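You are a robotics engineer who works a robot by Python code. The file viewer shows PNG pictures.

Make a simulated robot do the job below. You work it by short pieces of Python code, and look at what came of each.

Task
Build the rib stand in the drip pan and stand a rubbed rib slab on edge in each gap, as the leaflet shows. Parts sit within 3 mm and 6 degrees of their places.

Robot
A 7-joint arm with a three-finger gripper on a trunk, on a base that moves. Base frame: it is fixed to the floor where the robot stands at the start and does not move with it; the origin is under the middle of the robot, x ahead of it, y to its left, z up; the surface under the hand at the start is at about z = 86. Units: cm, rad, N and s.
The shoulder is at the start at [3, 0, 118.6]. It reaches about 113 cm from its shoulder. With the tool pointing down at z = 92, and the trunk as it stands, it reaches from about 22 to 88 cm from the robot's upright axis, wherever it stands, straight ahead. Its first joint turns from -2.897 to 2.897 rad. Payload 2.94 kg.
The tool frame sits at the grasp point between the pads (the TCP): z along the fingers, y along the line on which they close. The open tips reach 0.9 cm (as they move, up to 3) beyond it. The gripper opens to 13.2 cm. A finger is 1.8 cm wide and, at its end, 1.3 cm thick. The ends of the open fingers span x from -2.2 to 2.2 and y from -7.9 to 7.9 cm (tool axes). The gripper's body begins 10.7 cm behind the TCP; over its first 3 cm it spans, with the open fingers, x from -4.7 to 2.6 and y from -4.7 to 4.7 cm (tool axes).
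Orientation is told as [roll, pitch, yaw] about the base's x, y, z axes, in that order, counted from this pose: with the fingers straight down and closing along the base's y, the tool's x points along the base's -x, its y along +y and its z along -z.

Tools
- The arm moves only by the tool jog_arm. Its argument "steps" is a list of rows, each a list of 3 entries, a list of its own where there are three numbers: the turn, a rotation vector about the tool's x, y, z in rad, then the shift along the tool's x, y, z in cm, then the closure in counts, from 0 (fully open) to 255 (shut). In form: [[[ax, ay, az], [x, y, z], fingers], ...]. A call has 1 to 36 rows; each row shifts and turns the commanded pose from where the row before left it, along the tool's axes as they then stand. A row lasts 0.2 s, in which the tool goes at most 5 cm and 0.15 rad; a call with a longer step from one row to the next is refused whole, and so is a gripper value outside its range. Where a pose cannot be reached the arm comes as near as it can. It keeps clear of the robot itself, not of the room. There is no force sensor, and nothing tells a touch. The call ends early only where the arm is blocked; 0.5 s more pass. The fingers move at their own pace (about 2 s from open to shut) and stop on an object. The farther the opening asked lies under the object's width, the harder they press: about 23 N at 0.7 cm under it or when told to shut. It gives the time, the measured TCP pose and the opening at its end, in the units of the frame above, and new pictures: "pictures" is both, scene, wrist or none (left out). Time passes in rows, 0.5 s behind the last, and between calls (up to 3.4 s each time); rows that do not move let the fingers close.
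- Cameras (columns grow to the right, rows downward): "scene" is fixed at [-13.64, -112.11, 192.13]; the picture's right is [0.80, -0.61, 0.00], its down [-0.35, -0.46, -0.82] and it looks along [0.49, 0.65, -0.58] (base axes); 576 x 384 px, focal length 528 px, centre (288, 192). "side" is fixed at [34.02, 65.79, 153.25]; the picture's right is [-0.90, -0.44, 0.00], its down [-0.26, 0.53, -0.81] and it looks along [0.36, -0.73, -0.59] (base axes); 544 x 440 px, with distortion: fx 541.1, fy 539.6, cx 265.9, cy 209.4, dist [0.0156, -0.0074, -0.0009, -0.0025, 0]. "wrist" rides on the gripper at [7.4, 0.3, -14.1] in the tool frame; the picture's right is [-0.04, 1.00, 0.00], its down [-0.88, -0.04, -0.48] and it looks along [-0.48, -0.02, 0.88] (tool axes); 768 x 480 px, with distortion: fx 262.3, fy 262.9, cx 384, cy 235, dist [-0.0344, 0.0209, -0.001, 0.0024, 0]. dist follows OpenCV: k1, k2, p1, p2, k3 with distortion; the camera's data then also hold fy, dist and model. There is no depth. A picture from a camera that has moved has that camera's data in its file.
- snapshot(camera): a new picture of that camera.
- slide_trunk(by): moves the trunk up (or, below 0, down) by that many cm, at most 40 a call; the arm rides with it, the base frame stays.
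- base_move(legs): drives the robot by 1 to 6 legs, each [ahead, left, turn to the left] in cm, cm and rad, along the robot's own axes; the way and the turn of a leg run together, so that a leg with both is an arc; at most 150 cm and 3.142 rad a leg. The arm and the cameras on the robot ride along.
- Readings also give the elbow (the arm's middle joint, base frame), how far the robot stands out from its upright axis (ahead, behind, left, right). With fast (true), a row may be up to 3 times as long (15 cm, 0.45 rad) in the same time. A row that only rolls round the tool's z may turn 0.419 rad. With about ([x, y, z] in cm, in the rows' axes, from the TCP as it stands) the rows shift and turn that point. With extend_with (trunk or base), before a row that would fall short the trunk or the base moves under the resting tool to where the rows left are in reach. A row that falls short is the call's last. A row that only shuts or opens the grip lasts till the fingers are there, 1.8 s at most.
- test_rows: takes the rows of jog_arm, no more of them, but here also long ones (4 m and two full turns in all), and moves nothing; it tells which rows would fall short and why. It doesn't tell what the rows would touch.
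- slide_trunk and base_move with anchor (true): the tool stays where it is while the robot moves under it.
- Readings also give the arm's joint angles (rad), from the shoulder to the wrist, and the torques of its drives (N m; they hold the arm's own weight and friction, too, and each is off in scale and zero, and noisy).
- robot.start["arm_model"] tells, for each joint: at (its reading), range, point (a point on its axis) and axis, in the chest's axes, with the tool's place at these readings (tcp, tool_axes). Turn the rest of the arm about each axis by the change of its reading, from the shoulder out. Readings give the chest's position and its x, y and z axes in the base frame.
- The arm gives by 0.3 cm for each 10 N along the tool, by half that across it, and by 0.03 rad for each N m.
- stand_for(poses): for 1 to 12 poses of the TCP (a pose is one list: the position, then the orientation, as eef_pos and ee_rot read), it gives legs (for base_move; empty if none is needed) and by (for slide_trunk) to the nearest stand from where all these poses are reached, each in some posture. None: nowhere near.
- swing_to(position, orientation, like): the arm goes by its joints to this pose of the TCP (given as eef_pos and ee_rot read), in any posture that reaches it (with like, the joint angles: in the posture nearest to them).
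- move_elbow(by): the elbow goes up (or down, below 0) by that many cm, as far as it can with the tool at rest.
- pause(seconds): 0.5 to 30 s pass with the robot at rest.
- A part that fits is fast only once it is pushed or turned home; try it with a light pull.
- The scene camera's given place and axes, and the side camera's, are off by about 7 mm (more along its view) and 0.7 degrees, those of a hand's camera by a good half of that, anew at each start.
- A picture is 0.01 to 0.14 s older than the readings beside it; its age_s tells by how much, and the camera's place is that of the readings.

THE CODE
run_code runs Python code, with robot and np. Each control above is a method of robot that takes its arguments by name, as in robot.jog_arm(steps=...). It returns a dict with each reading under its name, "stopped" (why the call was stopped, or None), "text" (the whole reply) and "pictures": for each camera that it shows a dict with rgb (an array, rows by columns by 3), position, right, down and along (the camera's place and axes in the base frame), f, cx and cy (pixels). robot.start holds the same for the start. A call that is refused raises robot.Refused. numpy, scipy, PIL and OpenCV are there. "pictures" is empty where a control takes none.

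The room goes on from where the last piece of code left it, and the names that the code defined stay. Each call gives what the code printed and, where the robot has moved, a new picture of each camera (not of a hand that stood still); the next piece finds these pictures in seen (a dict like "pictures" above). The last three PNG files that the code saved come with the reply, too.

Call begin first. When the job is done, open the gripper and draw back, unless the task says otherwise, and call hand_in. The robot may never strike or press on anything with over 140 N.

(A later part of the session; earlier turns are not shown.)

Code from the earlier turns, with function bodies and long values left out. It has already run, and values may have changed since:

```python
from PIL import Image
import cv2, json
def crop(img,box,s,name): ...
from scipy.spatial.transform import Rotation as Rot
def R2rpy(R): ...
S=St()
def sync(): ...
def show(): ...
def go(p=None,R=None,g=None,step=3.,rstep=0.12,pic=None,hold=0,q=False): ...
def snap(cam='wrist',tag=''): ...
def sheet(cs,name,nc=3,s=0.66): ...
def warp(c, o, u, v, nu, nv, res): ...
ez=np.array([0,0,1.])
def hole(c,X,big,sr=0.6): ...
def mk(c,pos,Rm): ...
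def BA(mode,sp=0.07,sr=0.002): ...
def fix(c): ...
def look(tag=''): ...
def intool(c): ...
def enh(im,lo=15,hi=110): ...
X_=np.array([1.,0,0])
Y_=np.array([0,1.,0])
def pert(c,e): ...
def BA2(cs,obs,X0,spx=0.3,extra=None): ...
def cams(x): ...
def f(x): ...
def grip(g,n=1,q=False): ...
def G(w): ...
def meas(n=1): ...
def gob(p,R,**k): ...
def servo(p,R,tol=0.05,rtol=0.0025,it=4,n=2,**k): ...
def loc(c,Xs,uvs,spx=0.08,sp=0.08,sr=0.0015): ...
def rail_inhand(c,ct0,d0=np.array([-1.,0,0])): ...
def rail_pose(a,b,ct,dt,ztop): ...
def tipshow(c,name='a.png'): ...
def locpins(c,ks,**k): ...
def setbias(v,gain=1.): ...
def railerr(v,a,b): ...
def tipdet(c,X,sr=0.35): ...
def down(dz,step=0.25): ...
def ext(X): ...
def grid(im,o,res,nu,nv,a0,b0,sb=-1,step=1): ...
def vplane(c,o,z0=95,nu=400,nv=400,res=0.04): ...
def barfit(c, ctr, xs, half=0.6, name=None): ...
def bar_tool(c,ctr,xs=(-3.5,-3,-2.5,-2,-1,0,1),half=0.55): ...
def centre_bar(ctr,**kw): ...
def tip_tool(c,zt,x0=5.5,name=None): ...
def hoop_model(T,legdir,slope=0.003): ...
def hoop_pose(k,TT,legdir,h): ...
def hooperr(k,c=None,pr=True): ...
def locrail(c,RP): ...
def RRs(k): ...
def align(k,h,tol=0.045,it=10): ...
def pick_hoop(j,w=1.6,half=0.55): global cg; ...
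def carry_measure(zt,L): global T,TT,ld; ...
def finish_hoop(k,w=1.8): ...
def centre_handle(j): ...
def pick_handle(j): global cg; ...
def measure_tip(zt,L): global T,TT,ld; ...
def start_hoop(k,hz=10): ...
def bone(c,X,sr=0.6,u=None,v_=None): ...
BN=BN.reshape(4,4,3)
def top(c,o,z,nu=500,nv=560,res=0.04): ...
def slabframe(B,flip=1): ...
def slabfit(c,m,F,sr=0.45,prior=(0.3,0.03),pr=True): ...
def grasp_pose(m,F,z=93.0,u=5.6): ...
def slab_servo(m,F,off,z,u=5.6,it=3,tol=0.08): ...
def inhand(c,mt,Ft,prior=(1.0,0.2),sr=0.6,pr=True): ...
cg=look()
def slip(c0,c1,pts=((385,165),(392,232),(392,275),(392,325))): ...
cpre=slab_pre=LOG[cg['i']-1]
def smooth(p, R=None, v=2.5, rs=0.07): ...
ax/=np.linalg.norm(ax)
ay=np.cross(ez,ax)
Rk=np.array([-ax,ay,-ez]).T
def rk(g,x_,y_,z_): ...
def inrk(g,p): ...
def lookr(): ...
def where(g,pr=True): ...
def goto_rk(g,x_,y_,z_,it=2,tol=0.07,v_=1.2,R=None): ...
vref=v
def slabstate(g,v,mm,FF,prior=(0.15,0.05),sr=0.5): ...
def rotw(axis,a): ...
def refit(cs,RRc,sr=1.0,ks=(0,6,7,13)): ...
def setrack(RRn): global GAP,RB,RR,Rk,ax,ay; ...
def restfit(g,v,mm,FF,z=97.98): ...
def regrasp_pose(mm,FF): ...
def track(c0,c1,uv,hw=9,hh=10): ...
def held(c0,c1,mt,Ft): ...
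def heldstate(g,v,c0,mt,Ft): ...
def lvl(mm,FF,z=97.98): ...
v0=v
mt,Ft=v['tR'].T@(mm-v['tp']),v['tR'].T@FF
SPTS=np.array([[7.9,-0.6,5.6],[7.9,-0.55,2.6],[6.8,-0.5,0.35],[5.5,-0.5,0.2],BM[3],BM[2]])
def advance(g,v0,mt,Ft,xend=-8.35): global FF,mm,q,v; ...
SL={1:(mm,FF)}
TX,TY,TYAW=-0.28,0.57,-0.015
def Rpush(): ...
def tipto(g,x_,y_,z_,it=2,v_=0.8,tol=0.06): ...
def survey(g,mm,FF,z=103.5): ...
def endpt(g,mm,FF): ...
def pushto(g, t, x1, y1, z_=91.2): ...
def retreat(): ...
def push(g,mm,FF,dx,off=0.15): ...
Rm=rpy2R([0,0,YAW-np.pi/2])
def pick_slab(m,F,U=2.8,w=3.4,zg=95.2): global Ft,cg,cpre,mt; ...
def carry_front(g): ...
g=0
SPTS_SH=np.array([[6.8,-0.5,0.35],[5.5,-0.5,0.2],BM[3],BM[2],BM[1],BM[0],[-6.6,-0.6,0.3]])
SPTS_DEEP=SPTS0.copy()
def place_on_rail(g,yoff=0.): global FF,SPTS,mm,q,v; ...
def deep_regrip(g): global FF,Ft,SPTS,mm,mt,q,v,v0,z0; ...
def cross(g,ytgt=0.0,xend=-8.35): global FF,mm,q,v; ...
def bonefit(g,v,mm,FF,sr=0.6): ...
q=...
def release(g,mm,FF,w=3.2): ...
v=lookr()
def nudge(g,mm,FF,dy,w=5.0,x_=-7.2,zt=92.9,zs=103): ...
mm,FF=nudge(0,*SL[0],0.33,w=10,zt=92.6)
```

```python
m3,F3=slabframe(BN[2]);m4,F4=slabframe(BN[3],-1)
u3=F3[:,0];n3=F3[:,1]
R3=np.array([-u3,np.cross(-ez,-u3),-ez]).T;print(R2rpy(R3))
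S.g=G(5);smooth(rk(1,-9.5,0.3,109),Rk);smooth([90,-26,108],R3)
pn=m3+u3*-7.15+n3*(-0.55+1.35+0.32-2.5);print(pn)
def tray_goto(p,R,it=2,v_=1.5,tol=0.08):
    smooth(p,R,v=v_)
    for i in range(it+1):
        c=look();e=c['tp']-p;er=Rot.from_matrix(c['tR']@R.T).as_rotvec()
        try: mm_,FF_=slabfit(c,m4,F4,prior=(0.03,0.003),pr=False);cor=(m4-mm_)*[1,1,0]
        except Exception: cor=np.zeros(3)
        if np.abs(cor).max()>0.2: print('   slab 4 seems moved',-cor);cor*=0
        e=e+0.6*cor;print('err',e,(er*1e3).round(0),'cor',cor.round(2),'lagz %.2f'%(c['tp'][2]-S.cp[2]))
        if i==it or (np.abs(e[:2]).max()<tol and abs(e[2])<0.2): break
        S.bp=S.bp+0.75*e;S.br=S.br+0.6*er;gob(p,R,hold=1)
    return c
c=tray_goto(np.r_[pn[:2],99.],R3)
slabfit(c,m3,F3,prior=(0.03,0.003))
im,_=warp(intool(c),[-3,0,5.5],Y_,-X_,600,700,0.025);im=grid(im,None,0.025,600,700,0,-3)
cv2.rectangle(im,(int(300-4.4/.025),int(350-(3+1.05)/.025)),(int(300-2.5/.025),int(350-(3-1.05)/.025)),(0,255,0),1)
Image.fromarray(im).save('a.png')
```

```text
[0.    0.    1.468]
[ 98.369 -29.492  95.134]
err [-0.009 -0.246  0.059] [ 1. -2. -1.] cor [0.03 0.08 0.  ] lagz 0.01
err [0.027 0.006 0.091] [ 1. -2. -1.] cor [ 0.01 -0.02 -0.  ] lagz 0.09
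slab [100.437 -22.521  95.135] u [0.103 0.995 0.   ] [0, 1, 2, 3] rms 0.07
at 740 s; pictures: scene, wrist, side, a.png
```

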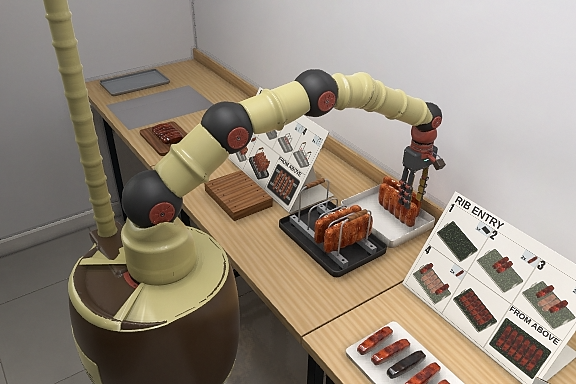

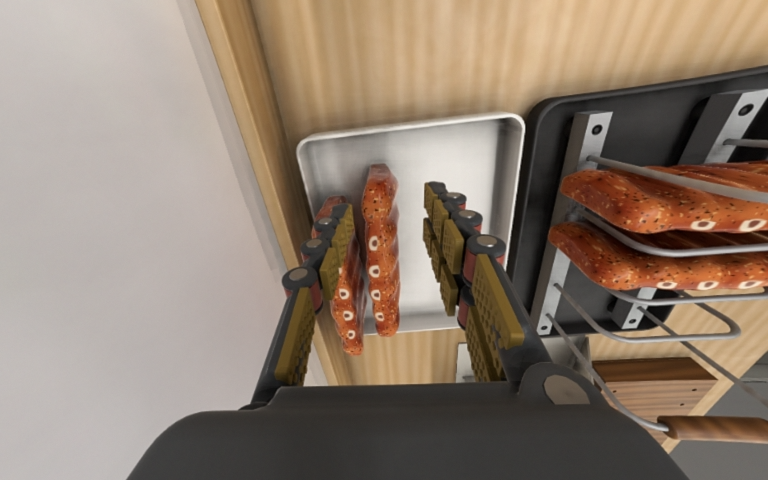

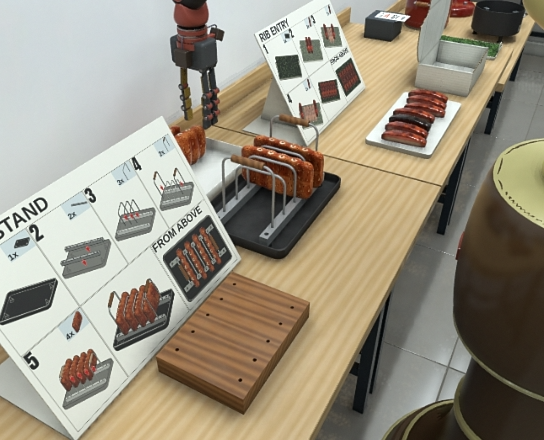

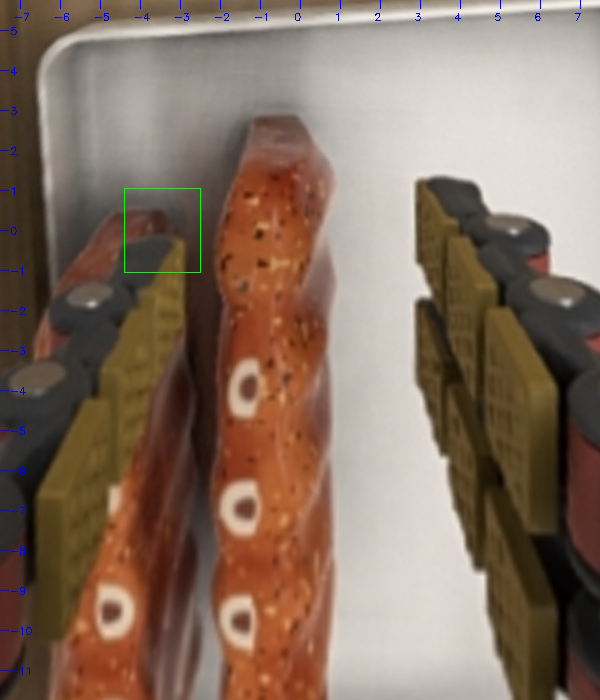

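```python
c=tray_goto(np.r_[pn[:2],95.],R3,it=1,v_=1.);slabfit(c,m3,F3,prior=(0.03,0.003))
c=tray_goto(np.r_[pn[:2],90.7],R3,it=1,v_=1.);mm,FF=slabfit(c,m3,F3,prior=(0.03,0.003))
for i in range(4):
    go(S.cp-n3*0.38,step=0.13,hold=1,q=True);c=look()
    try: mm,FF=slabfit(c,mm,FF,sr=0.7,prior=(0.03,0.003))
    except Exception as e_: print('no marks')
go(S.cp+n3*0.35,step=0.2,hold=1,q=True);go(S.cp+[0,0,9],step=1.5,hold=1,q=True)
smooth([99,-25,102],R3);c=look();setbias(c)
m3b,F3b=slabfit(c,mm,FF,sr=0.7,prior=(0.03,0.003));m4b,F4b=slabfit(c,m4,F4,prior=(0.03,0.003));print(m4b-m4)
def gap34(u_):
    a=m3b+F3b@[u_,-0.55+1.39,0];return -((a-m4b)@F4b[:,1]-(-0.55+1.39))*-1
print([round(gap34(u_),2) for u_ in(-4,-2.8,-1.6,0,3,7)])
```

```text
err [ 0.204 -0.128  0.073] [ 2. -1. -1.] cor [-0.03 -0.09  0.  ] lagz 0.07
err [0.031 0.017 0.079] [ 2. -3. -1.] cor [-0.07 -0.01  0.  ] lagz 0.13
slab [100.57  -22.594  95.135] u [ 0.111  0.994 -0.   ] [0, 1, 2, 3] rms 0.48
err [-0.201 -0.004  0.037] [ 2. -2. -2.] cor [-0.04 -0.08  0.  ] lagz 0.09
err [-0.034 -0.03   0.012] [-3.  2.  4.] cor [-0.16 -0.05  0.  ] lagz 0.09
slab [100.51  -22.54   95.139] u [0.106 0.994 0.   ] [0, 1] rms 0.10
slab [100.578 -22.497  95.144] u [0.104 0.995 0.001] [0, 1] rms 0.10
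slab [100.293 -22.504  95.148] u [0.131 0.991 0.001] [0, 1] rms 0.09
slab [100.013 -22.576  95.148] u [0.152 0.988 0.001] [0, 1] rms 0.00
slab [ 99.882 -22.366  95.154] u [0.189 0.982 0.002] [0, 1] rms 0.12
slab [ 99.76  -22.42   95.153] u [0.184 0.983 0.002] [0, 1, 2, 3] rms 0.04
slab [103.509 -20.361  95.106] u [-0.094 -0.996  0.   ] [0, 1] rms 0.20
[-0.186  0.086 -0.003]
[np.float64(2.23), np.float64(2.12), np.float64(2.01), np.float64(1.86), np.float64(1.59), np.float64(1.23)]
at 752 s; pictures: scene, wrist, side
```

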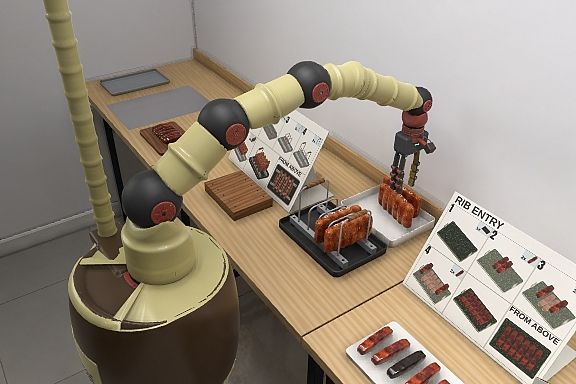

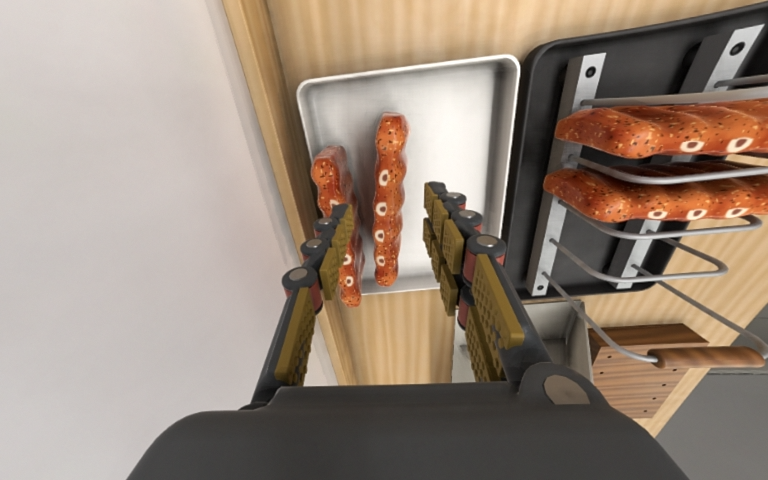

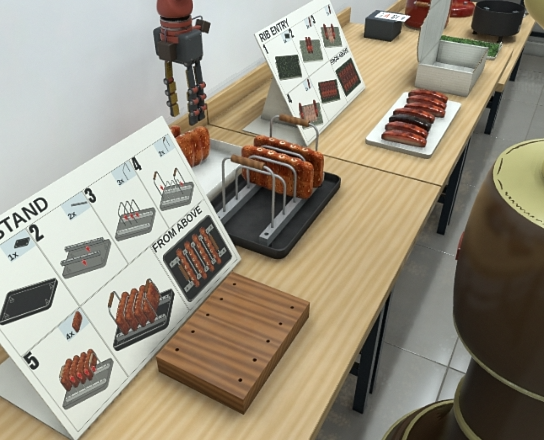

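```python
smooth([92,-22,106],R3);smooth([92,-22,106],Rk);gp,Rg=grasp_pose(m3b,F3b,95.2,-1.2);smooth([96,-20,105],Rg);smooth([101,-19,102.5],Rg);c=look();setbias(c)
m3b,F3b=slabfit(c,m3b,F3b,prior=(0.03,0.003));m4b,F4b=slabfit(c,m4,F4,prior=(0.03,0.003));print(m4b-m4)
print([float(round(gap34(u_),2)) for u_ in(-4,-2.8,-1.6,0,1,3,5)])
assert gap34(1.0)>1.7
c=pick_slab(m3b,F3b,U=-1.2,w=3.25)
```

```text
slab [ 99.776 -22.474  95.152] u [0.184 0.983 0.002] [0, 1, 2, 3] rms 0.05
slab [103.599 -20.492  95.1  ] u [-0.073 -0.997 -0.001] [0, 1, 2] rms 0.25
[-0.096 -0.045 -0.008]
[2.44, 2.31, 2.17, 1.99, 1.88, 1.66, 1.43]
err [-0.023 -0.098  0.162] [-2.65  -2.58   3.279] slab moved [0.057 0.012 0.013]
err [-0.044 -0.079 -0.165] [-2.336 -3.546  3.661] slab moved [ 0.103  0.085 -0.012]
err [ 0.094 -0.033  0.242] [-2.87  -4.307  3.212] slab moved [ 0.022 -0.015  0.009]
err [0.008 0.046 1.806] [-2.829 -5.132  3.16 ] slab moved [ 0.098 -0.039 -0.004]
err [-0.104 -0.16   0.014] [-2.217 -4.554  4.351] slab moved [ 0.029  0.086 -0.014]
err [0.05  0.003 1.605] [2.648 5.    3.766] slab moved [ 0.081  0.122 -0.023]
err [0.042 0.087 0.109] [1.456 4.546 4.003] slab moved [ 0.135  0.11  -0.001]
err [ 0.046 -0.033 -0.015] [-4.589 -1.458 -5.498] slab moved [ 0.012 -0.05  -0.012]
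slab [ 99.788 -22.524  95.139] u [0.184 0.983 0.003] [0, 1, 2, 3] rms 0.10
[1.227 0.492 0.042] [ 1.    -0.006 -0.007]
t 778.0 pos [ 98.95 -23.76  95.26] rpy [0.001, -0.006, -1.761] w 2.89 | err [-0.073 -0.318  0.153] [-0.002 -0.    -0.001]
slip px [(2.4, -1.0), (2.0, -0.8), (2.0, -0.8), (0.4, -0.2)]
z [ 99.07 -23.58  95.53] lag [ 0.05 -0.14 -0.08] [-2.  0. -2.] tq [0.79, -41.08, -28.71, -13.83, 0.01, 0.03, -0.06] w 2.89
slip px [(0.0, 0.0), (0.0, 0.0), (0.0, 0.0), (0.2, -1.6)]
z [ 99.   -23.55  96.32] lag [-0.02 -0.11  0.01] [-2.  0. -1.] tq [0.59, -41.31, -29.07, -13.89, -0.04, 0.02, -0.01] w 2.89
slip px [(0.0, 0.0), (0.0, 0.0), (0.0, 0.0), (0.6, -4.8)]
Traceback (most recent call last):
  File "code85", line 6, in <module>
    c=pick_slab(m3b,F3b,U=-1.2,w=3.25)
  File "code76", line 10, in pick_slab
    assert np.abs(s).max()<3 and 2.5<S.r['grip_width']<3.0
           ^^^^^^^^^^^^^^^^^^^^^^^^^^^^^^^^^^^^^^^^^^^^^^^
AssertionError
at 780 s; pictures: scene, wrist, side
```

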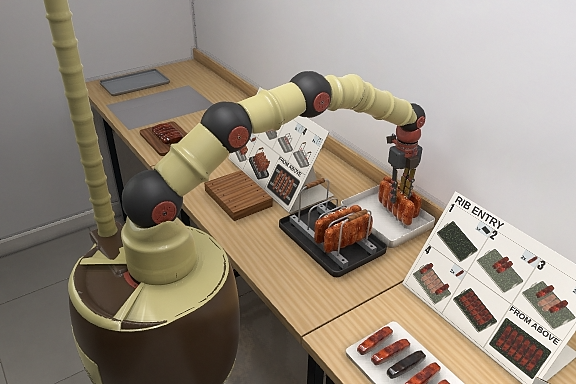

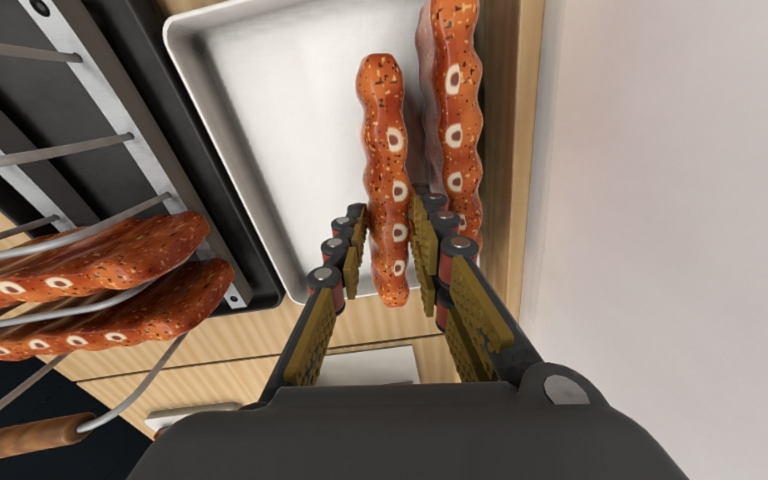

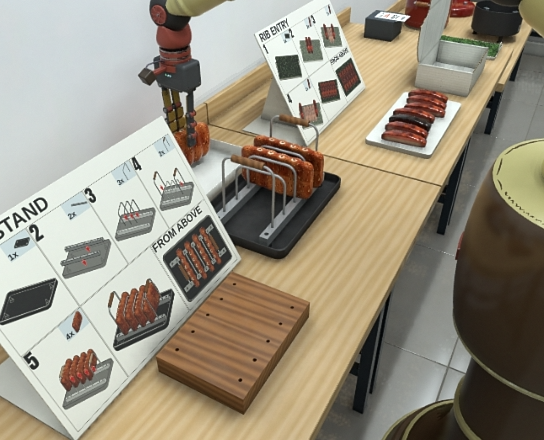

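```python
c=look();setbias(c)
smooth([94,-23.5,96.2],Rm,v=1.0,rs=0.04);c=look();lag0=c['tp'][2]-S.cp[2]
c=down(0.6,0.2)
for i in range(6):
    c=down(0.17)
    if c['tp'][2]-S.cp[2]>lag0+0.27: break
go(S.cp+[0,0,0.1],hold=1,q=True)
grip(G(3.6),3);c=look()
m3c,F3c=slabfit(c,*lvl(c['tp']+c['tR']@mt,c['tR']@Ft,95.14),prior=(0.03,0.003))
go(S.cp+[0,0,4],step=1,hold=1,q=True);c=look();setbias(c);m3c,F3c=slabfit(c,m3c,F3c,prior=(0.03,0.003))
c=pick_slab(m3c,F3c);g=2;v=carry_front(g)
```

```text
z [ 93.91 -23.42  95.71] lag [-0.11 -0.03  0.12] [ 2.  1. -3.] tq [0.82, -38.43, -27.72, -13.02, 0.07, 0.01, -0.05] w 2.89
z [ 93.94 -23.41  95.45] lag [-0.08 -0.02  0.03] [ 2.  0. -4.] tq [0.4, -39.4, -27.53, -12.95, 0.0, -0.07, -0.02] w 2.89
z [ 93.97 -23.33  95.37] lag [-0.05  0.06  0.12] [ 3. -0. -3.] tq [0.27, -39.0, -27.48, -12.92, -0.06, -0.08, 0.01] w 2.89
z [ 93.98 -23.47  95.22] lag [-0.04 -0.08  0.14] [ 2. -0. -3.] tq [-0.45, -37.45, -26.32, -11.96, 0.14, -0.21, -0.02] w 2.89
z [ 93.98 -23.47  95.22] lag [-0.04 -0.08  0.31] [ 2. -2. -3.] tq [-0.2, -35.15, -24.93, -11.61, 0.19, -0.15, 0.0] w 2.89
z [ 93.98 -23.46  95.21] lag [-0.04 -0.07  0.47] [ 2. -2. -3.] tq [-0.46, -32.84, -23.33, -10.75, 0.26, -0.37, -0.03] w 2.89
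t 787.6 pos [ 93.82 -23.6   94.95] rpy [-0.002, 0.004, -1.619] w 3.66 | err [-0.199 -0.207  0.11 ] [ 0.003  0.002 -0.003]
slab [ 94.576 -22.203  95.146] u [ 0.046  0.999 -0.   ] [0, 1, 2, 3] rms 0.05
slab [ 94.548 -22.105  95.136] u [0.046 0.999 0.   ] [0, 1, 2, 3] rms 0.09
err [-0.159  0.22   0.089] [-1.479 -4.815 -6.083] slab moved [ 0.001 -0.041 -0.005]
err [ 0.082  0.118 -0.009] [-2.09  -5.914 -7.568] slab moved [ 0.072 -0.098 -0.005]
err [-0.046 -0.04  -0.017] [-1.174 -3.295  2.484] slab moved [ 0.075 -0.091 -0.   ]
err [-0.045 -0.04   1.883] [-1.174 -3.296  2.328] slab moved [ 0.074 -0.091 -0.001]
err [-0.033  0.095  0.057] [-2.102 -3.978 -9.949] slab moved [ 0.105 -0.078  0.016]
err [0.101 0.046 1.693] [-0.793  1.369  6.799] slab moved [ 0.011 -0.122  0.012]
err [ 0.122 -0.062 -0.021] [-1.046  1.133 -5.949] slab moved [ 0.152 -0.06   0.009]
err [-0.045 -0.009 -0.042] [-0.768 -0.503  6.761] slab moved [ 0.024 -0.026 -0.005]
slab [ 94.607 -22.136  95.137] u [0.031 1.    0.   ] [0, 1, 2, 3] rms 0.34
[-2.796  0.611  0.023] [ 1.    -0.004 -0.001]
t 797.7 pos [ 94.05 -19.44  95.19] rpy [-0.002, -0.002, -1.606] w 2.75 | err [ 0.018 -0.108  0.158] [-0.001 -0.     0.001]
slip px [(0.2, 0.6), (0.2, 0.4), (0.2, 0.2), (0.0, 0.2)]
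z [ 93.97 -19.35  95.67] lag [-0.07 -0.02  0.13] [ 3. -0.  0.] tq [0.47, -38.19, -27.68, -12.74, -0.18, 0.02, 0.0] w 2.75
slip px [(0.0, 0.0), (0.0, 0.0), (0.0, 0.0), (0.0, 0.0)]
z [ 93.98 -19.31  96.38] lag [-0.05  0.03  0.15] [ 3. -1.  1.] tq [0.37, -38.66, -28.05, -13.16, -0.15, 0.02, 0.01] w 2.75
slip px [(0.0, 0.0), (0.0, 0.0), (0.0, 0.0), (0.0, 0.0)]
slip px [(0.0, 0.0), (0.0, 0.0), (0.0, 0.0), (0.0, 0.0)]
tcp in gap [-22.331   0.243 102.936] rot [-1. -6. -7.] n 1 [-0.06 -0.02 -0.04] lagz 0.01 tq [-14.02, -18.33, -8.26] w 2.75
slip px [(0.2, 0.2), (0.0, 0.2), (-0.2, 0.0), (0.0, -0.2)]
at 816 s; pictures: scene, wrist, side
```

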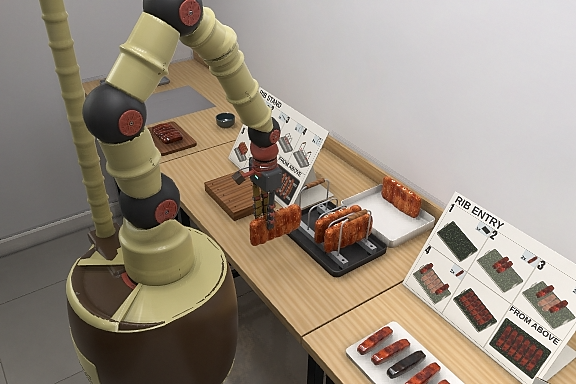

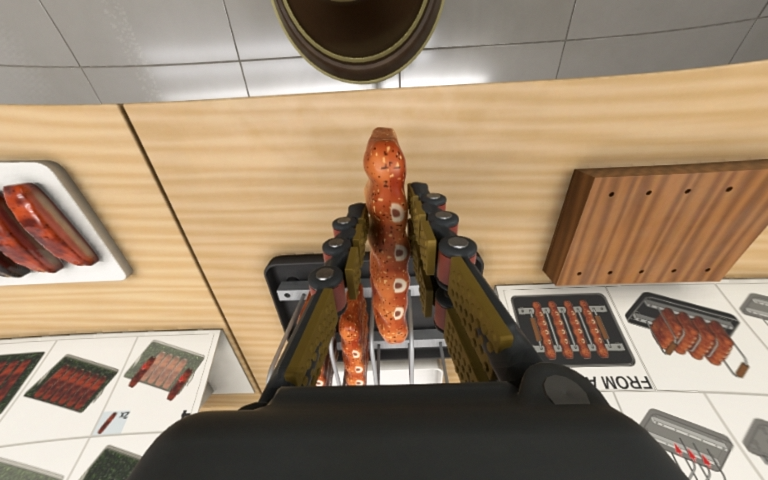

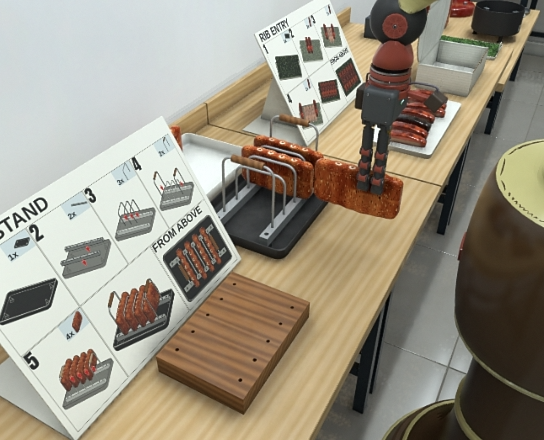

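```python
def place_on_rail(g,yoff=0.):
    global SPTS,mm,FF,v,q
    SPTS=SPTS_SH;v=lookr();m1,F1,x_,d=held(cpre,v,mt,Ft);print('in hand',m1,F1[:,0],x_);slip(vref,v)
    assert abs(F1[2,0])<0.05 and abs(m1[0]+2.8)<0.3
    xs=min(-5.72+m1[0]-8.9*F1[2,0],-8.38);print('xs',xs)
    goto_rk(g,-21.5,yoff,98.9,1);goto_rk(g,-15,yoff,98.9,1);v,q,er=goto_rk(g,-10.3,yoff,98.85,2)
    v,q,er=goto_rk(g,xs,yoff,98.55,3,v_=0.5);v1=v;slip(cg,v);lag0=v['tp'][2]-S.cp[2]
    for i in range(8):
        go(S.cp-[0,0,0.15]-0.5*ax*(q[0]-xs)-0.5*ay*(q[1]-yoff),hold=1,q=True);v,q,er=where(g)
        if v['tp'][2]-S.cp[2]>lag0+0.3: break
    print('contact z',q[2]);assert 97.75<q[2]<98.45 and abs(q[0]-xs)<0.2
    go(S.cp+[0,0,v['tp'][2]-S.cp[2]-lag0-0.2],hold=1,q=True);v,q,er=where(g);slip(v1,v)
    grip(G(3.3),3);v,q,er=where(g);slip(v1,v)
    mm,FF=restfit(g,v,v['tp']+v['tR']@m1,v['tR']@F1);setbias(v)
place_on_rail(2,0.2)
crop(snap('side')['rgb'],(220,100,380,260),6,'b.png')
```

```text
in hand [-2.853  0.614  0.064] [ 1.    -0.004 -0.   ] [-0.057  0.035  0.054 -0.02  -0.     0.001]
slip px [(0.6, -0.8), (0.6, -0.6), (0.6, 0.6), (0.4, 1.4)]
xs -8.570809440649974
tcp in gap [-21.425   0.082  98.952] rot [-2.  2.  3.] n 1 [-0.01 -0.03  0.01] lagz 0.06 tq [-16.05, -18.99, -7.6] w 2.75
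tcp in gap [-21.457   0.161  98.915] rot [-1.  1.  2.] n 1 [-0.04 -0.06 -0.  ] lagz 0.07 tq [-15.44, -18.77, -7.84] w 2.75
tcp in gap [-15.152   0.139  98.912] rot [-0. -1. -0.] n 1 [-0.08 -0.05 -0.02] lagz 0.06 tq [-19.52, -20.58, -8.51] w 2.75
tcp in gap [-14.89    0.152  98.801] rot [-1. -2.  2.] n 1 [ 0.01 -0.02  0.02] lagz -0.04 tq [-19.88, -20.62, -8.18] w 2.75
tcp in gap [-10.1     0.139  98.788] rot [-1. -2.  0.] n 2 [-0.03 -0.04 -0.06] lagz -0.00 tq [-21.84, -21.65, -9.16] w 2.75
tcp in gap [-10.149   0.232  98.834] rot [-1. -3.  0.] n 2 [ 0.1  -0.05 -0.1 ] lagz -0.00 tq [-22.34, -21.68, -8.7] w 2.75
tcp in gap [-10.344   0.15   98.882] rot [-1.  1.  1.] n 2 [ 0.01 -0.1  -0.03] lagz 0.03 tq [-21.38, -21.74, -9.28] w 2.75
tcp in gap [-8.534  0.28  98.512] rot [-2.  1.  1.] n 1 [-0.03 -0.01 -0.01] lagz -0.04 tq [-22.65, -22.09, -9.19] w 2.75
tcp in gap [-8.644  0.227 98.585] rot [5. 2. 0.] n 1 [-0.04 -0.02 -0.03] lagz 0.01 tq [-23.41, -21.64, -9.06] w 2.75
tcp in gap [-8.541  0.164 98.503] rot [4. 1. 1.] n 1 [-0.03 -0.08 -0.04] lagz -0.05 tq [-23.39, -21.78, -8.98] w 2.75
slip px [(0.2, 0.2), (-0.2, 0.4), (-0.2, 0.0), (0.0, -0.2)]
tcp in gap [-8.522  0.116 98.363] rot [4. 2. 1.] n 1 [ 0.01 -0.03 -0.01] lagz -0.04 tq [-23.6, -21.65, -8.97] w 2.75
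tcp in gap [-8.631  0.159 98.249] rot [3. 2. 2.] n 1 [0.01 0.02 0.01] lagz -0.00 tq [-23.26, -21.81, -9.34] w 2.75
tcp in gap [-8.555  0.198 98.008] rot [4. 2. 1.] n 1 [-0.   -0.02 -0.01] lagz -0.10 tq [-23.68, -21.85, -8.98] w 2.75
tcp in gap [-8.624  0.189 97.966] rot [ 5. -0.  1.] n 1 [-0.   -0.05 -0.02] lagz 0.01 tq [-22.55, -20.95, -8.75] w 2.75
tcp in gap [-8.62   0.204 97.968] rot [ 4. -1.  1.] n 1 [-0.   -0.04 -0.02] lagz 0.16 tq [-20.7, -20.33, -8.94] w 2.75
tcp in gap [-8.576  0.228 97.934] rot [ 3. -3.  1.] n 1 [-0.02 -0.08 -0.04] lagz 0.28 tq [-19.62, -19.24, -8.5] w 2.75
contact z 97.93350856269734
tcp in gap [-8.604  0.269 98.007] rot [-1. -4. -1.] n 1 [-0.02 -0.07 -0.04] lagz 0.22 tq [-21.17, -19.09, -7.73] w 2.75
slip px [(0.0, 0.0), (0.0, 0.0), (0.0, 0.0), (0.0, 0.0)]
t 832.7 pos [ 66.46 -16.08  97.94] rpy [0.003, 0.004, -0.041] w 3.34 | err [-0.048 -0.13   0.157] [ 0.003  0.001 -0.001]
tcp in gap [-8.589  0.209 97.925] rot [ 4.  3. -0.] n 1 [-0.04 -0.03 -0.03] lagz 0.14 tq [-21.11, -20.2, -8.31] w 3.34
slip px [(0.0, -0.4), (0.0, 0.0), (0.0, 0.8), (-0.2, 1.4)]
   slab bones [-5.787  0.784 97.98 ] yaw -0.011 noseup -0.000
at 833 s; pictures: scene, wrist, side, b.png
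```

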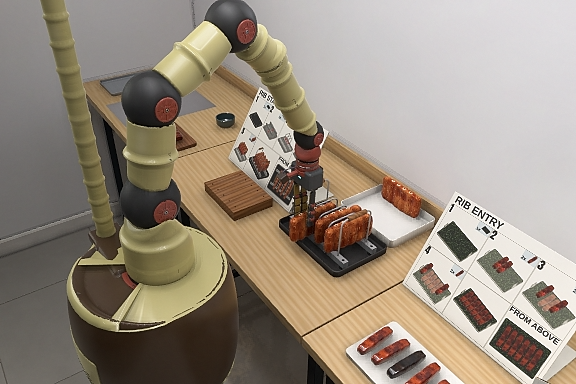

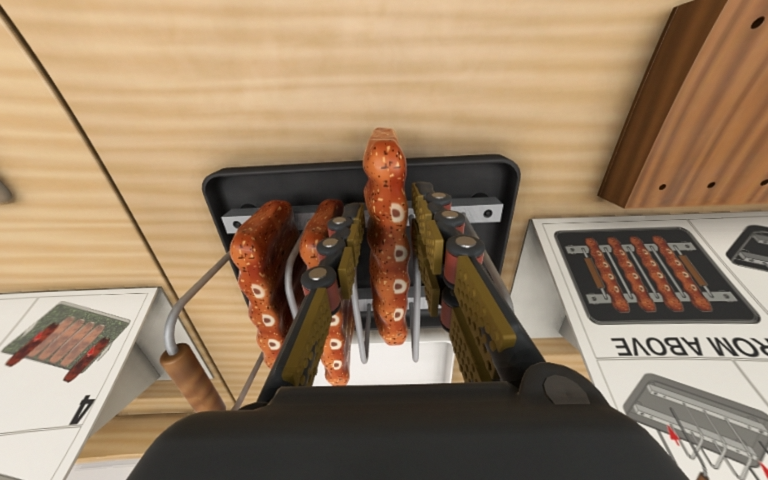

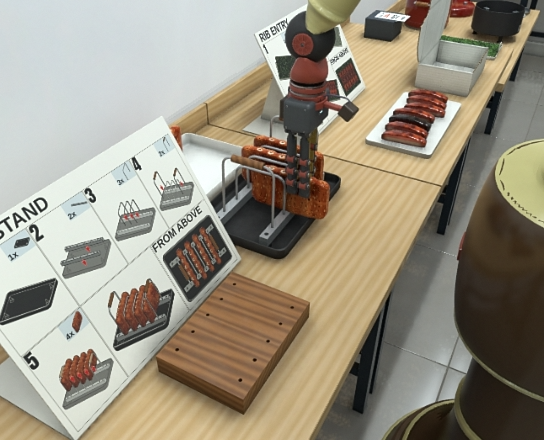

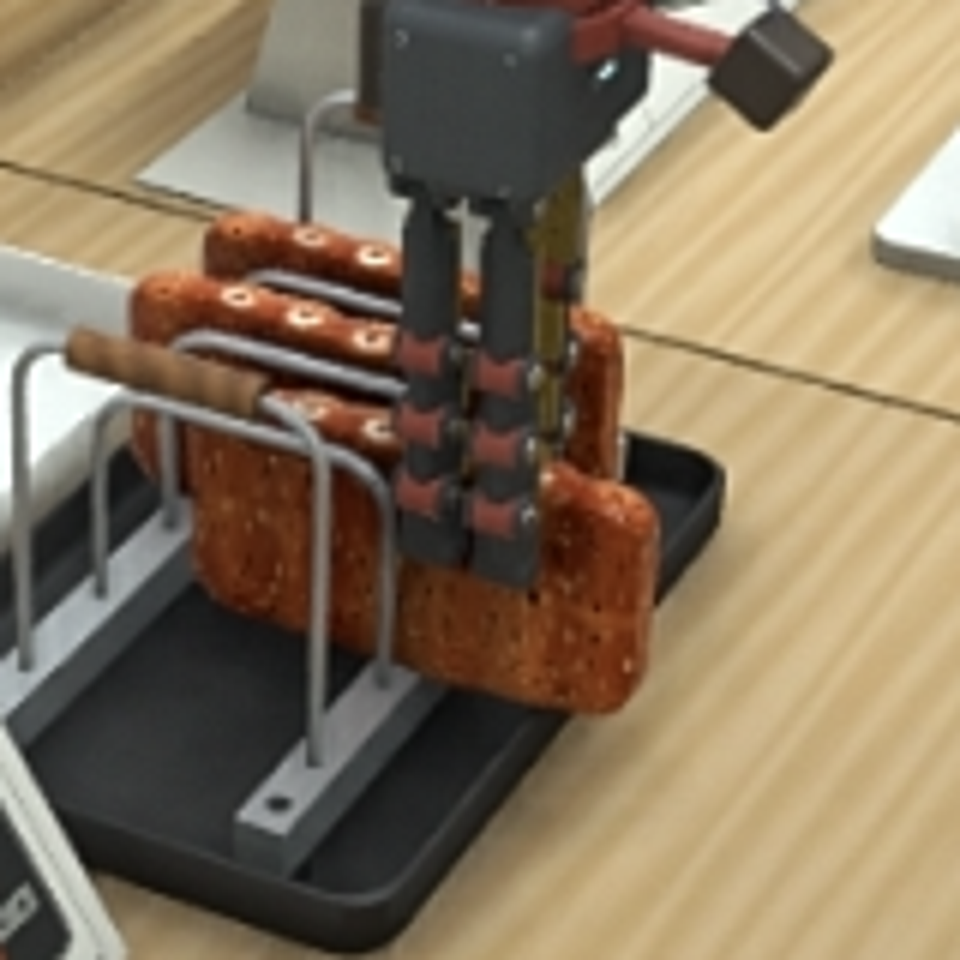

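```python
def deep_regrip(g,U=5.55):
    global mm,FF,v,q,v0,mt,Ft,SPTS,z0
    SPTS=SPTS_DEEP
    m0,F0=lvl(mm,FF);p2=m0+F0@[U,-0.6,0];q2=inrk(g,p2);R2=rotw(ez,-F0[:,0]@ay+0.03)@Rk
    v,q,er=goto_rk(g,q2[0],q2[1],98.05,2,v_=0.5,R=R2);m1,F1=restfit(g,v,m0,F0);assert np.linalg.norm(m1-m0)<0.2
    m0,F0=lvl((m0+m1)/2,F1)
    v,q,er=goto_rk(g,q2[0],q2[1],95.3,1,v_=0.5,R=R2)
    v,q,er=goto_rk(g,q2[0],q2[1],92.7,2,v_=0.5,R=R2);m1,F1=restfit(g,v,m0,F0);assert np.linalg.norm(m1-m0)<0.25
    v0=v;mt,Ft=v['tR'].T@(m0-v['tp']),v['tR'].T@F0;z0=q[2]
    grip(255,3);v,q,er=where(g);mm,FF,nose=heldstate(g,v,v0,mt,Ft)
def cross(g,ytgt=0.0,xend=-8.35):
    global mm,FF,v,q
    lagz0=v['tp'][2]-S.cp[2]
    go(S.cp+[0,0,-0.2]-ax*0.1,rotw(ay,-0.028)@S.cR,step=0.15,rstep=0.025,hold=2,q=True)
    v,q,er=where(g);mm,FF,nose=heldstate(g,v,v0,mt,Ft);lag0=(v['tp']-S.cp)@ax
    for i in range(24):
        if q[0]>xend-0.1: break
        h=nose[2]-89.12;lz=v['tp'][2]-S.cp[2]-lagz0
        if 3.85<nose[0]<4.7 and h<0.14 and lz<0.7: d=np.array([0,0,-0.1])
        elif 4.1<nose[0]<4.7 and h<0.04: print('nose too low');return False
        else:
            dx=min(0.55,xend-q[0]) if nose[0]>3.85 else min(0.55,max(0.25,4.3-nose[0]))
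            d=ax*dx-ay*np.clip(0.6*(q[1]-ytgt),-.1,.1)
            if nose[0]>4.85 and lz>0.25: d=d+ez*min(0.3,lz-0.15)
        go(S.cp+d,step=0.25,hold=1,q=True);v,q,er=where(g);mm,FF,nose=heldstate(g,v,v0,mt,Ft)
        if (v['tp']-S.cp)@ax-lag0<-0.4: print('blocked');return False
    S.lagz0=lagz0;return True
deep_regrip(2);ok=cross(2,0.2);print(ok)
crop(snap('side')['rgb'],(220,100,380,260),6,'b.png')
```

```text
tcp in gap [-11.372   0.318  97.927] rot [-4. -2. 18.] n 1 [-0.08 -0.07  0.  ] lagz 0.02 tq [-20.23, -19.68, -7.6] w 3.34
tcp in gap [-11.339   0.235  98.   ] rot [-5. -2. 18.] n 1 [-0.05 -0.14  0.05] lagz -0.00 tq [-19.76, -19.51, -7.94] w 3.34
   slab bones [-5.843  0.824 97.967] yaw -0.002 noseup -0.002
tcp in gap [-11.396   0.188  95.146] rot [-3. -2. 18.] n 2 [-0.01 -0.05 -0.08] lagz -0.10 tq [-20.47, -19.23, -7.4] w 3.34
tcp in gap [-11.369   0.268  95.227] rot [-3. -2. 18.] n 2 [-0.05 -0.05  0.  ] lagz -0.14 tq [-20.84, -19.38, -6.86] w 3.34
tcp in gap [-11.238   0.233  92.879] rot [-3. -1. 18.] n 2 [-0.02 -0.02 -0.05] lagz 0.11 tq [-21.59, -19.05, -6.47] w 3.34
tcp in gap [-11.34    0.233  92.607] rot [ 7.  1. 17.] n 2 [-0.07  0.01 -0.  ] lagz -0.02 tq [-21.29, -19.39, -6.88] w 3.34
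tcp in gap [-11.238   0.264  92.726] rot [-2.  1. 16.] n 2 [ 0.02 -0.01  0.02] lagz 0.02 tq [-20.98, -19.12, -6.97] w 3.34
   slab bones [-5.836  0.828 97.945] yaw -0.007 noseup -0.005
t 843.0 pos [ 63.64 -15.97  92.73] rpy [-0.002, 0.004, -0.021] w 2.7 | err [-0.1   -0.18   0.028] [-0.001  0.002 -0.003]
tcp in gap [-11.294   0.261  92.686] rot [-1.  3. 18.] n 2 [ 0.06 -0.03  0.02] lagz -0.02 tq [-21.6, -19.29, -6.8] w 2.7
   bones [-5.794  0.778 97.977] yaw -0.014 up -0.004 nose x 2.27 h -0.03 mid h -0.00 slip [-0.051  0.033 -0.058  0.002  0.001  0.014] 6
tcp in gap [-11.334   0.296  92.624] rot [ -2. -28.  20.] n 2 [-0.04 -0.07 -0.04] lagz 0.12 tq [-20.38, -17.86, -6.3] w 2.62
   bones [-5.835  0.79  97.983] yaw -0.028 up 0.007 nose x 2.31 h 0.06 mid h 0.01 slip [-0.067  0.052 -0.07   0.008  0.022  0.03 ] 6
tcp in gap [-10.994   0.246  92.565] rot [ -2. -27.  20.] n 2 [-0.07 -0.05  0.02] lagz 0.06 tq [-19.92, -18.89, -7.25] w 2.62
   bones [-5.629  0.83  97.999] yaw -0.020 up 0.025 nose x 2.68 h 0.23 mid h 0.03 slip [-0.064  0.049 -0.05   0.015  0.003  0.022] 6
tcp in gap [-10.416   0.27   92.649] rot [ -3. -26.  20.] n 2 [ 0.04 -0.1   0.05] lagz 0.15 tq [-21.49, -18.95, -6.86] w 2.62
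   bones [-4.854  0.803 97.958] yaw -0.036 up -0.002 nose x 3.20 h -0.03 mid h -0.01 slip [-0.067  0.064 -0.075  0.016  0.03   0.037] 6
tcp in gap [-9.824  0.224 92.654] rot [ -2. -27.  20.] n 2 [-0.06 -0.01  0.04] lagz 0.15 tq [-21.37, -19.08, -6.97] w 2.62
   bones [-4.266  0.753 97.975] yaw -0.036 up -0.002 nose x 3.79 h -0.01 mid h 0.00 slip [-0.064  0.06  -0.085  0.018  0.03   0.038] 6
tcp in gap [-9.295  0.294 92.616] rot [ -4. -26.  20.] n 1 [-0.02 -0.11 -0.06] lagz 0.11 tq [-20.98, -19.76, -7.9] w 2.62
   bones [-3.724  0.832 97.925] yaw -0.036 up -0.003 nose x 4.32 h -0.07 mid h -0.04 slip [-0.073  0.068 -0.077  0.016  0.03   0.038] 6
tcp in gap [-9.24   0.29  92.599] rot [ -2. -30.  22.] n 1 [-0.02 -0.03 -0.03] lagz 0.20 tq [-19.79, -17.47, -6.67] w 2.62
   bones [-3.696  0.828 97.936] yaw -0.035 up 0.002 nose x 4.40 h -0.01 mid h -0.03 slip [-0.075  0.068 -0.077  0.017  0.03   0.038] 6
tcp in gap [-9.238  0.277 92.59 ] rot [  0. -30.  23.] n 1 [0.02 0.   0.01] lagz 0.29 tq [-19.21, -17.54, -6.95] w 2.62
   bones [-3.693  0.813 97.925] yaw -0.033 up 0.002 nose x 4.40 h -0.03 mid h -0.05 slip [-0.075  0.068 -0.077  0.017  0.03   0.038] 6
tcp in gap [-9.225  0.259 92.577] rot [  1. -32.  25.] n 1 [ 0.02 -0.01  0.01] lagz 0.38 tq [-18.08, -17.06, -6.91] w 2.62
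   bones [-3.688  0.804 97.915] yaw -0.031 up 0.004 nose x 4.42 h -0.03 mid h -0.06 slip [-0.076  0.067 -0.07   0.017  0.03   0.037] 6
tcp in gap [-9.262  0.231 92.618] rot [  2. -33.  24.] n 2 [-0.   -0.06  0.01] lagz 0.52 tq [-17.14, -16.48, -6.9] w 2.62
   bones [-3.735  0.765 97.967] yaw -0.032 up 0.006 nose x 4.39 h 0.04 mid h -0.01 slip [-0.079  0.068 -0.069  0.018  0.029  0.038] 6
tcp in gap [-9.247  0.215 92.61 ] rot [  3. -34.  24.] n 2 [ 0.01 -0.07  0.01] lagz 0.61 tq [-16.33, -15.66, -6.98] w 2.62
   bones [-3.739  0.753 97.977] yaw -0.031 up 0.007 nose x 4.40 h 0.06 mid h 0.00 slip [-0.069  0.062 -0.077  0.019  0.028  0.037] 6
tcp in gap [-9.251  0.227 92.593] rot [  1. -39.  21.] n 2 [ 0.04 -0.1  -0.01] lagz 0.69 tq [-15.64, -14.11, -6.07] w 2.62
   bones [-3.772  0.764 97.983] yaw -0.033 up 0.014 nose x 4.42 h 0.12 mid h 0.01 slip [-0.075  0.065 -0.068  0.018  0.026  0.036] 6
tcp in gap [-8.698  0.217 92.583] rot [  1. -32.  22.] n 1 [ 0.04 -0.06 -0.  ] lagz 0.68 tq [-16.02, -15.81, -7.42] w 2.62
   bones [-3.192  0.76  97.941] yaw -0.032 up 0.007 nose x 4.94 h 0.02 mid h -0.03 slip [-0.067  0.065 -0.073  0.019  0.026  0.036] 6
tcp in gap [-8.425  0.13  92.671] rot [ -1. -27.  22.] n 1 [-0.02  0.03  0.01] lagz 0.47 tq [-19.14, -17.07, -6.96] w 2.62
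   bones [-2.894  0.685 98.008] yaw -0.033 up 0.002 nose x 5.20 h 0.05 mid h 0.04 slip [-0.063  0.061 -0.082  0.02   0.027  0.037] 6
True
at 852 s; pictures: scene, wrist, side, b.png
```

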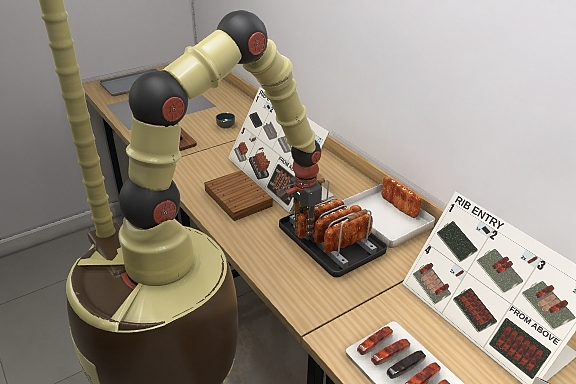

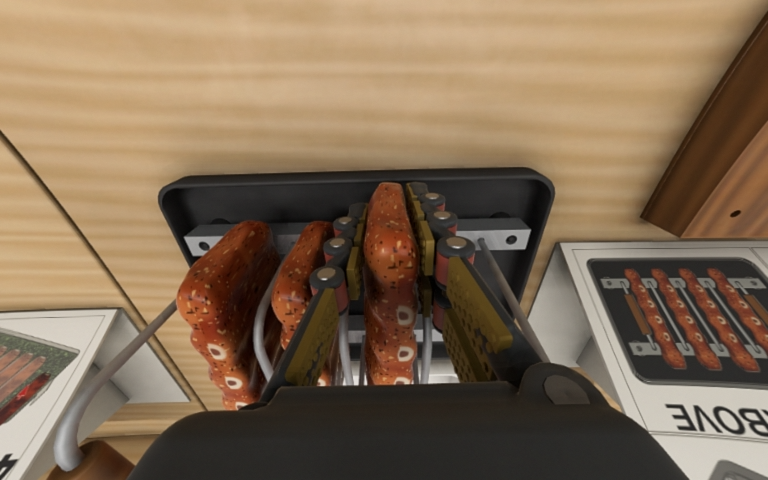

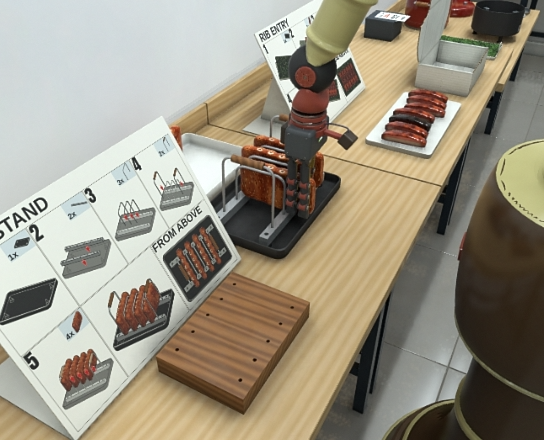

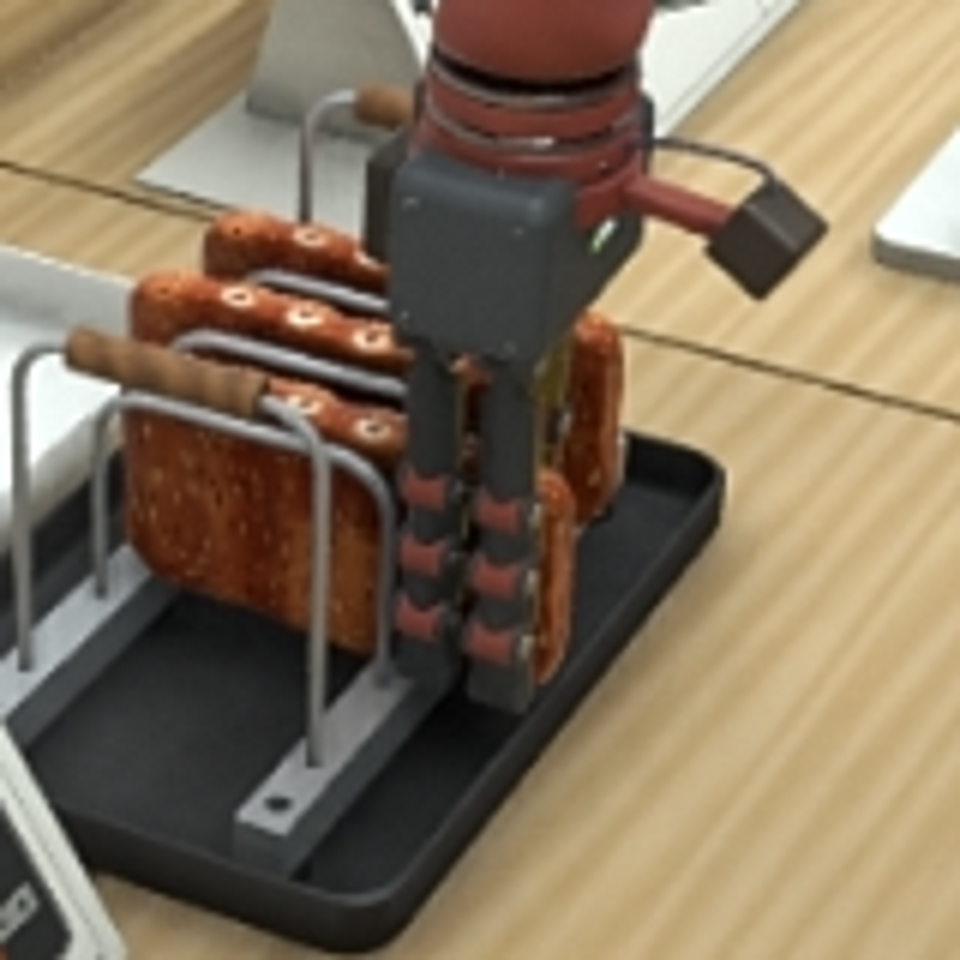

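```python
import inspect
v,q,er=where(2);mm,FF,nose=heldstate(2,v,v0,mt,Ft)
cs=snap('side')
```

```text
tcp in gap [-8.426  0.131 92.671] rot [ -1. -27.  22.] n 1 [-0.02  0.03  0.01] lagz 0.47 tq [-19.14, -17.07, -6.96] w 2.62
   bones [-2.895  0.685 98.008] yaw -0.033 up 0.002 nose x 5.20 h 0.05 mid h 0.04 slip [-0.063  0.061 -0.082  0.02   0.027  0.037] 6
at 852 s; pictures: none, as the robot has not moved
```

```python
print(S.lagz0)
lz=v['tp'][2]-S.cp[2]-S.lagz0
go(S.cp+[0,0,max(0,lz-0.14)]+ay*0.05,step=0.2,hold=1,q=True);v,q,er=where(2);mm,FF,nose=heldstate(2,v,v0,mt,Ft)
mm,FF=release(2,mm,FF)
```

```text
-0.01542952271832121
tcp in gap [-8.375  0.116 92.661] rot [ -3. -26.  19.] n 1 [-0.02 -0.05 -0.04] lagz 0.11 tq [-21.86, -18.18, -6.08] w 2.62
   bones [-2.818  0.657 97.977] yaw -0.037 up -0.001 nose x 5.24 h -0.00 mid h 0.01 slip [-0.066  0.067 -0.079  0.019  0.029  0.037] 6
t 854.2 pos [ 66.44 -16.3   92.71] rpy [-0.002, -0.026, -0.022] w 3.16 | err [-0.251 -0.273  0.163] [-0.     0.    -0.004]
tcp in gap [-8.544  0.065 92.67 ] rot [ -3. -26.  19.] n 1 [-0.02 -0.02 -0.02] lagz 0.12 tq [-22.29, -19.65, -7.18] w 3.16
tcp in gap [ -8.648   0.18  101.518] rot [ -5. -27.  19.] n 1 [ 0.02 -0.06 -0.01] lagz -0.03 tq [-20.83, -20.12, -8.52] w 3.16
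tcp in gap [ -9.552   0.283 103.509] rot [ 1. -2.  4.] n 2 [-0.01 -0.06 -0.04] lagz -0.02 tq [-19.29, -20.12, -9.32] w 3.16
   slab bones [-2.824  0.528 97.967] yaw -0.047 noseup -0.002
   slab bones [-2.825  0.528 97.967] yaw -0.047 noseup -0.002
at 858 s; pictures: scene, wrist, side
```

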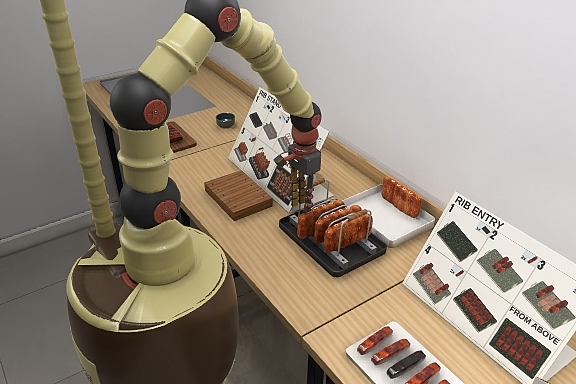

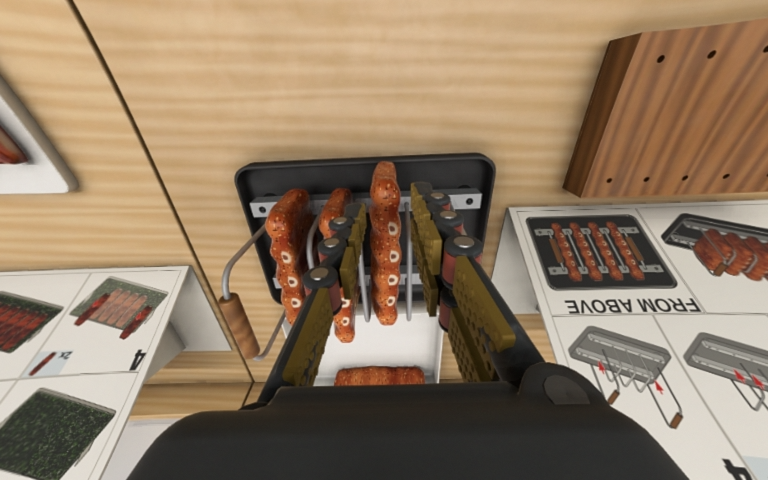

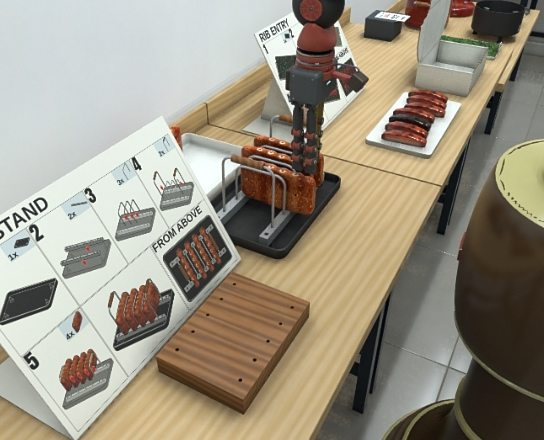

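```python
mm,FF=push(2,mm,FF,TX-inrk(2,mm)[0]-0.03,off=0.2)
```

```text
tcp in gap [-14.532  -1.889 102.921] rot [ -10. -198.    1.] n 2 [-0.02 -0.03  0.01] lagz 0.09 tq [-14.54, -18.07, -8.35] w 2.96
   tip [-11.825   0.228 100.605]
tcp in gap [-14.644  -1.858  93.505] rot [ -10. -199.    2.] n 2 [-0.06 -0.01  0.01] lagz -0.02 tq [-17.02, -18.15, -6.58] w 2.96
tcp in gap [-14.501  -1.752  93.497] rot [ -10. -199.    2.] n 2 [-0.09 -0.02 -0.02] lagz -0.03 tq [-17.04, -17.99, -6.43] w 2.96
   tip [-11.794   0.366  91.182]
tcp in gap [-14.101  -1.765  93.58 ] rot [ -10. -199.    1.] n 2 [-0.03 -0.04  0.  ] lagz 0.05 tq [-16.66, -18.6, -6.35] w 2.96
   tip [-11.393   0.354  91.265]
   tip [-10.772   0.352  91.237] lagx -0.15 2 [-0.043  0.   ] [-18.0, -18.61, -6.55]
   tip [-10.232   0.232  91.215] lagx -0.21 2 [ 0.011 -0.119] [-17.35, -18.79, -6.92]
   tip [-9.565  0.374 91.184] lagx -0.14 2 [-0.038 -0.102] [-18.59, -18.55, -6.92]
   tip [-8.899  0.302 91.239] lagx -0.07 2 [-0.035 -0.079] [-18.3, -19.51, -6.99]
   tip [-8.61   0.285 91.147] lagx -0.14 2 [-0.004 -0.043] [-19.07, -19.22, -6.75]
   tip [-8.441  0.337 91.189] lagx -0.08 2 [-0.152 -0.066] [-19.07, -19.43, -6.89]
tcp in gap [ -9.448   0.217 103.729] rot [ 1. -4. -8.] n 2 [-0.    0.01  0.01] lagz 0.21 tq [-19.14, -19.88, -9.25] w 2.96
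   slab bones [-0.325  0.544 97.978] yaw -0.003 noseup -0.000
   slab bones [-0.325  0.542 97.979] yaw -0.004 noseup -0.000
end - tip [ 0.164 -0.367]
at 875 s; pictures: scene, wrist, side
```

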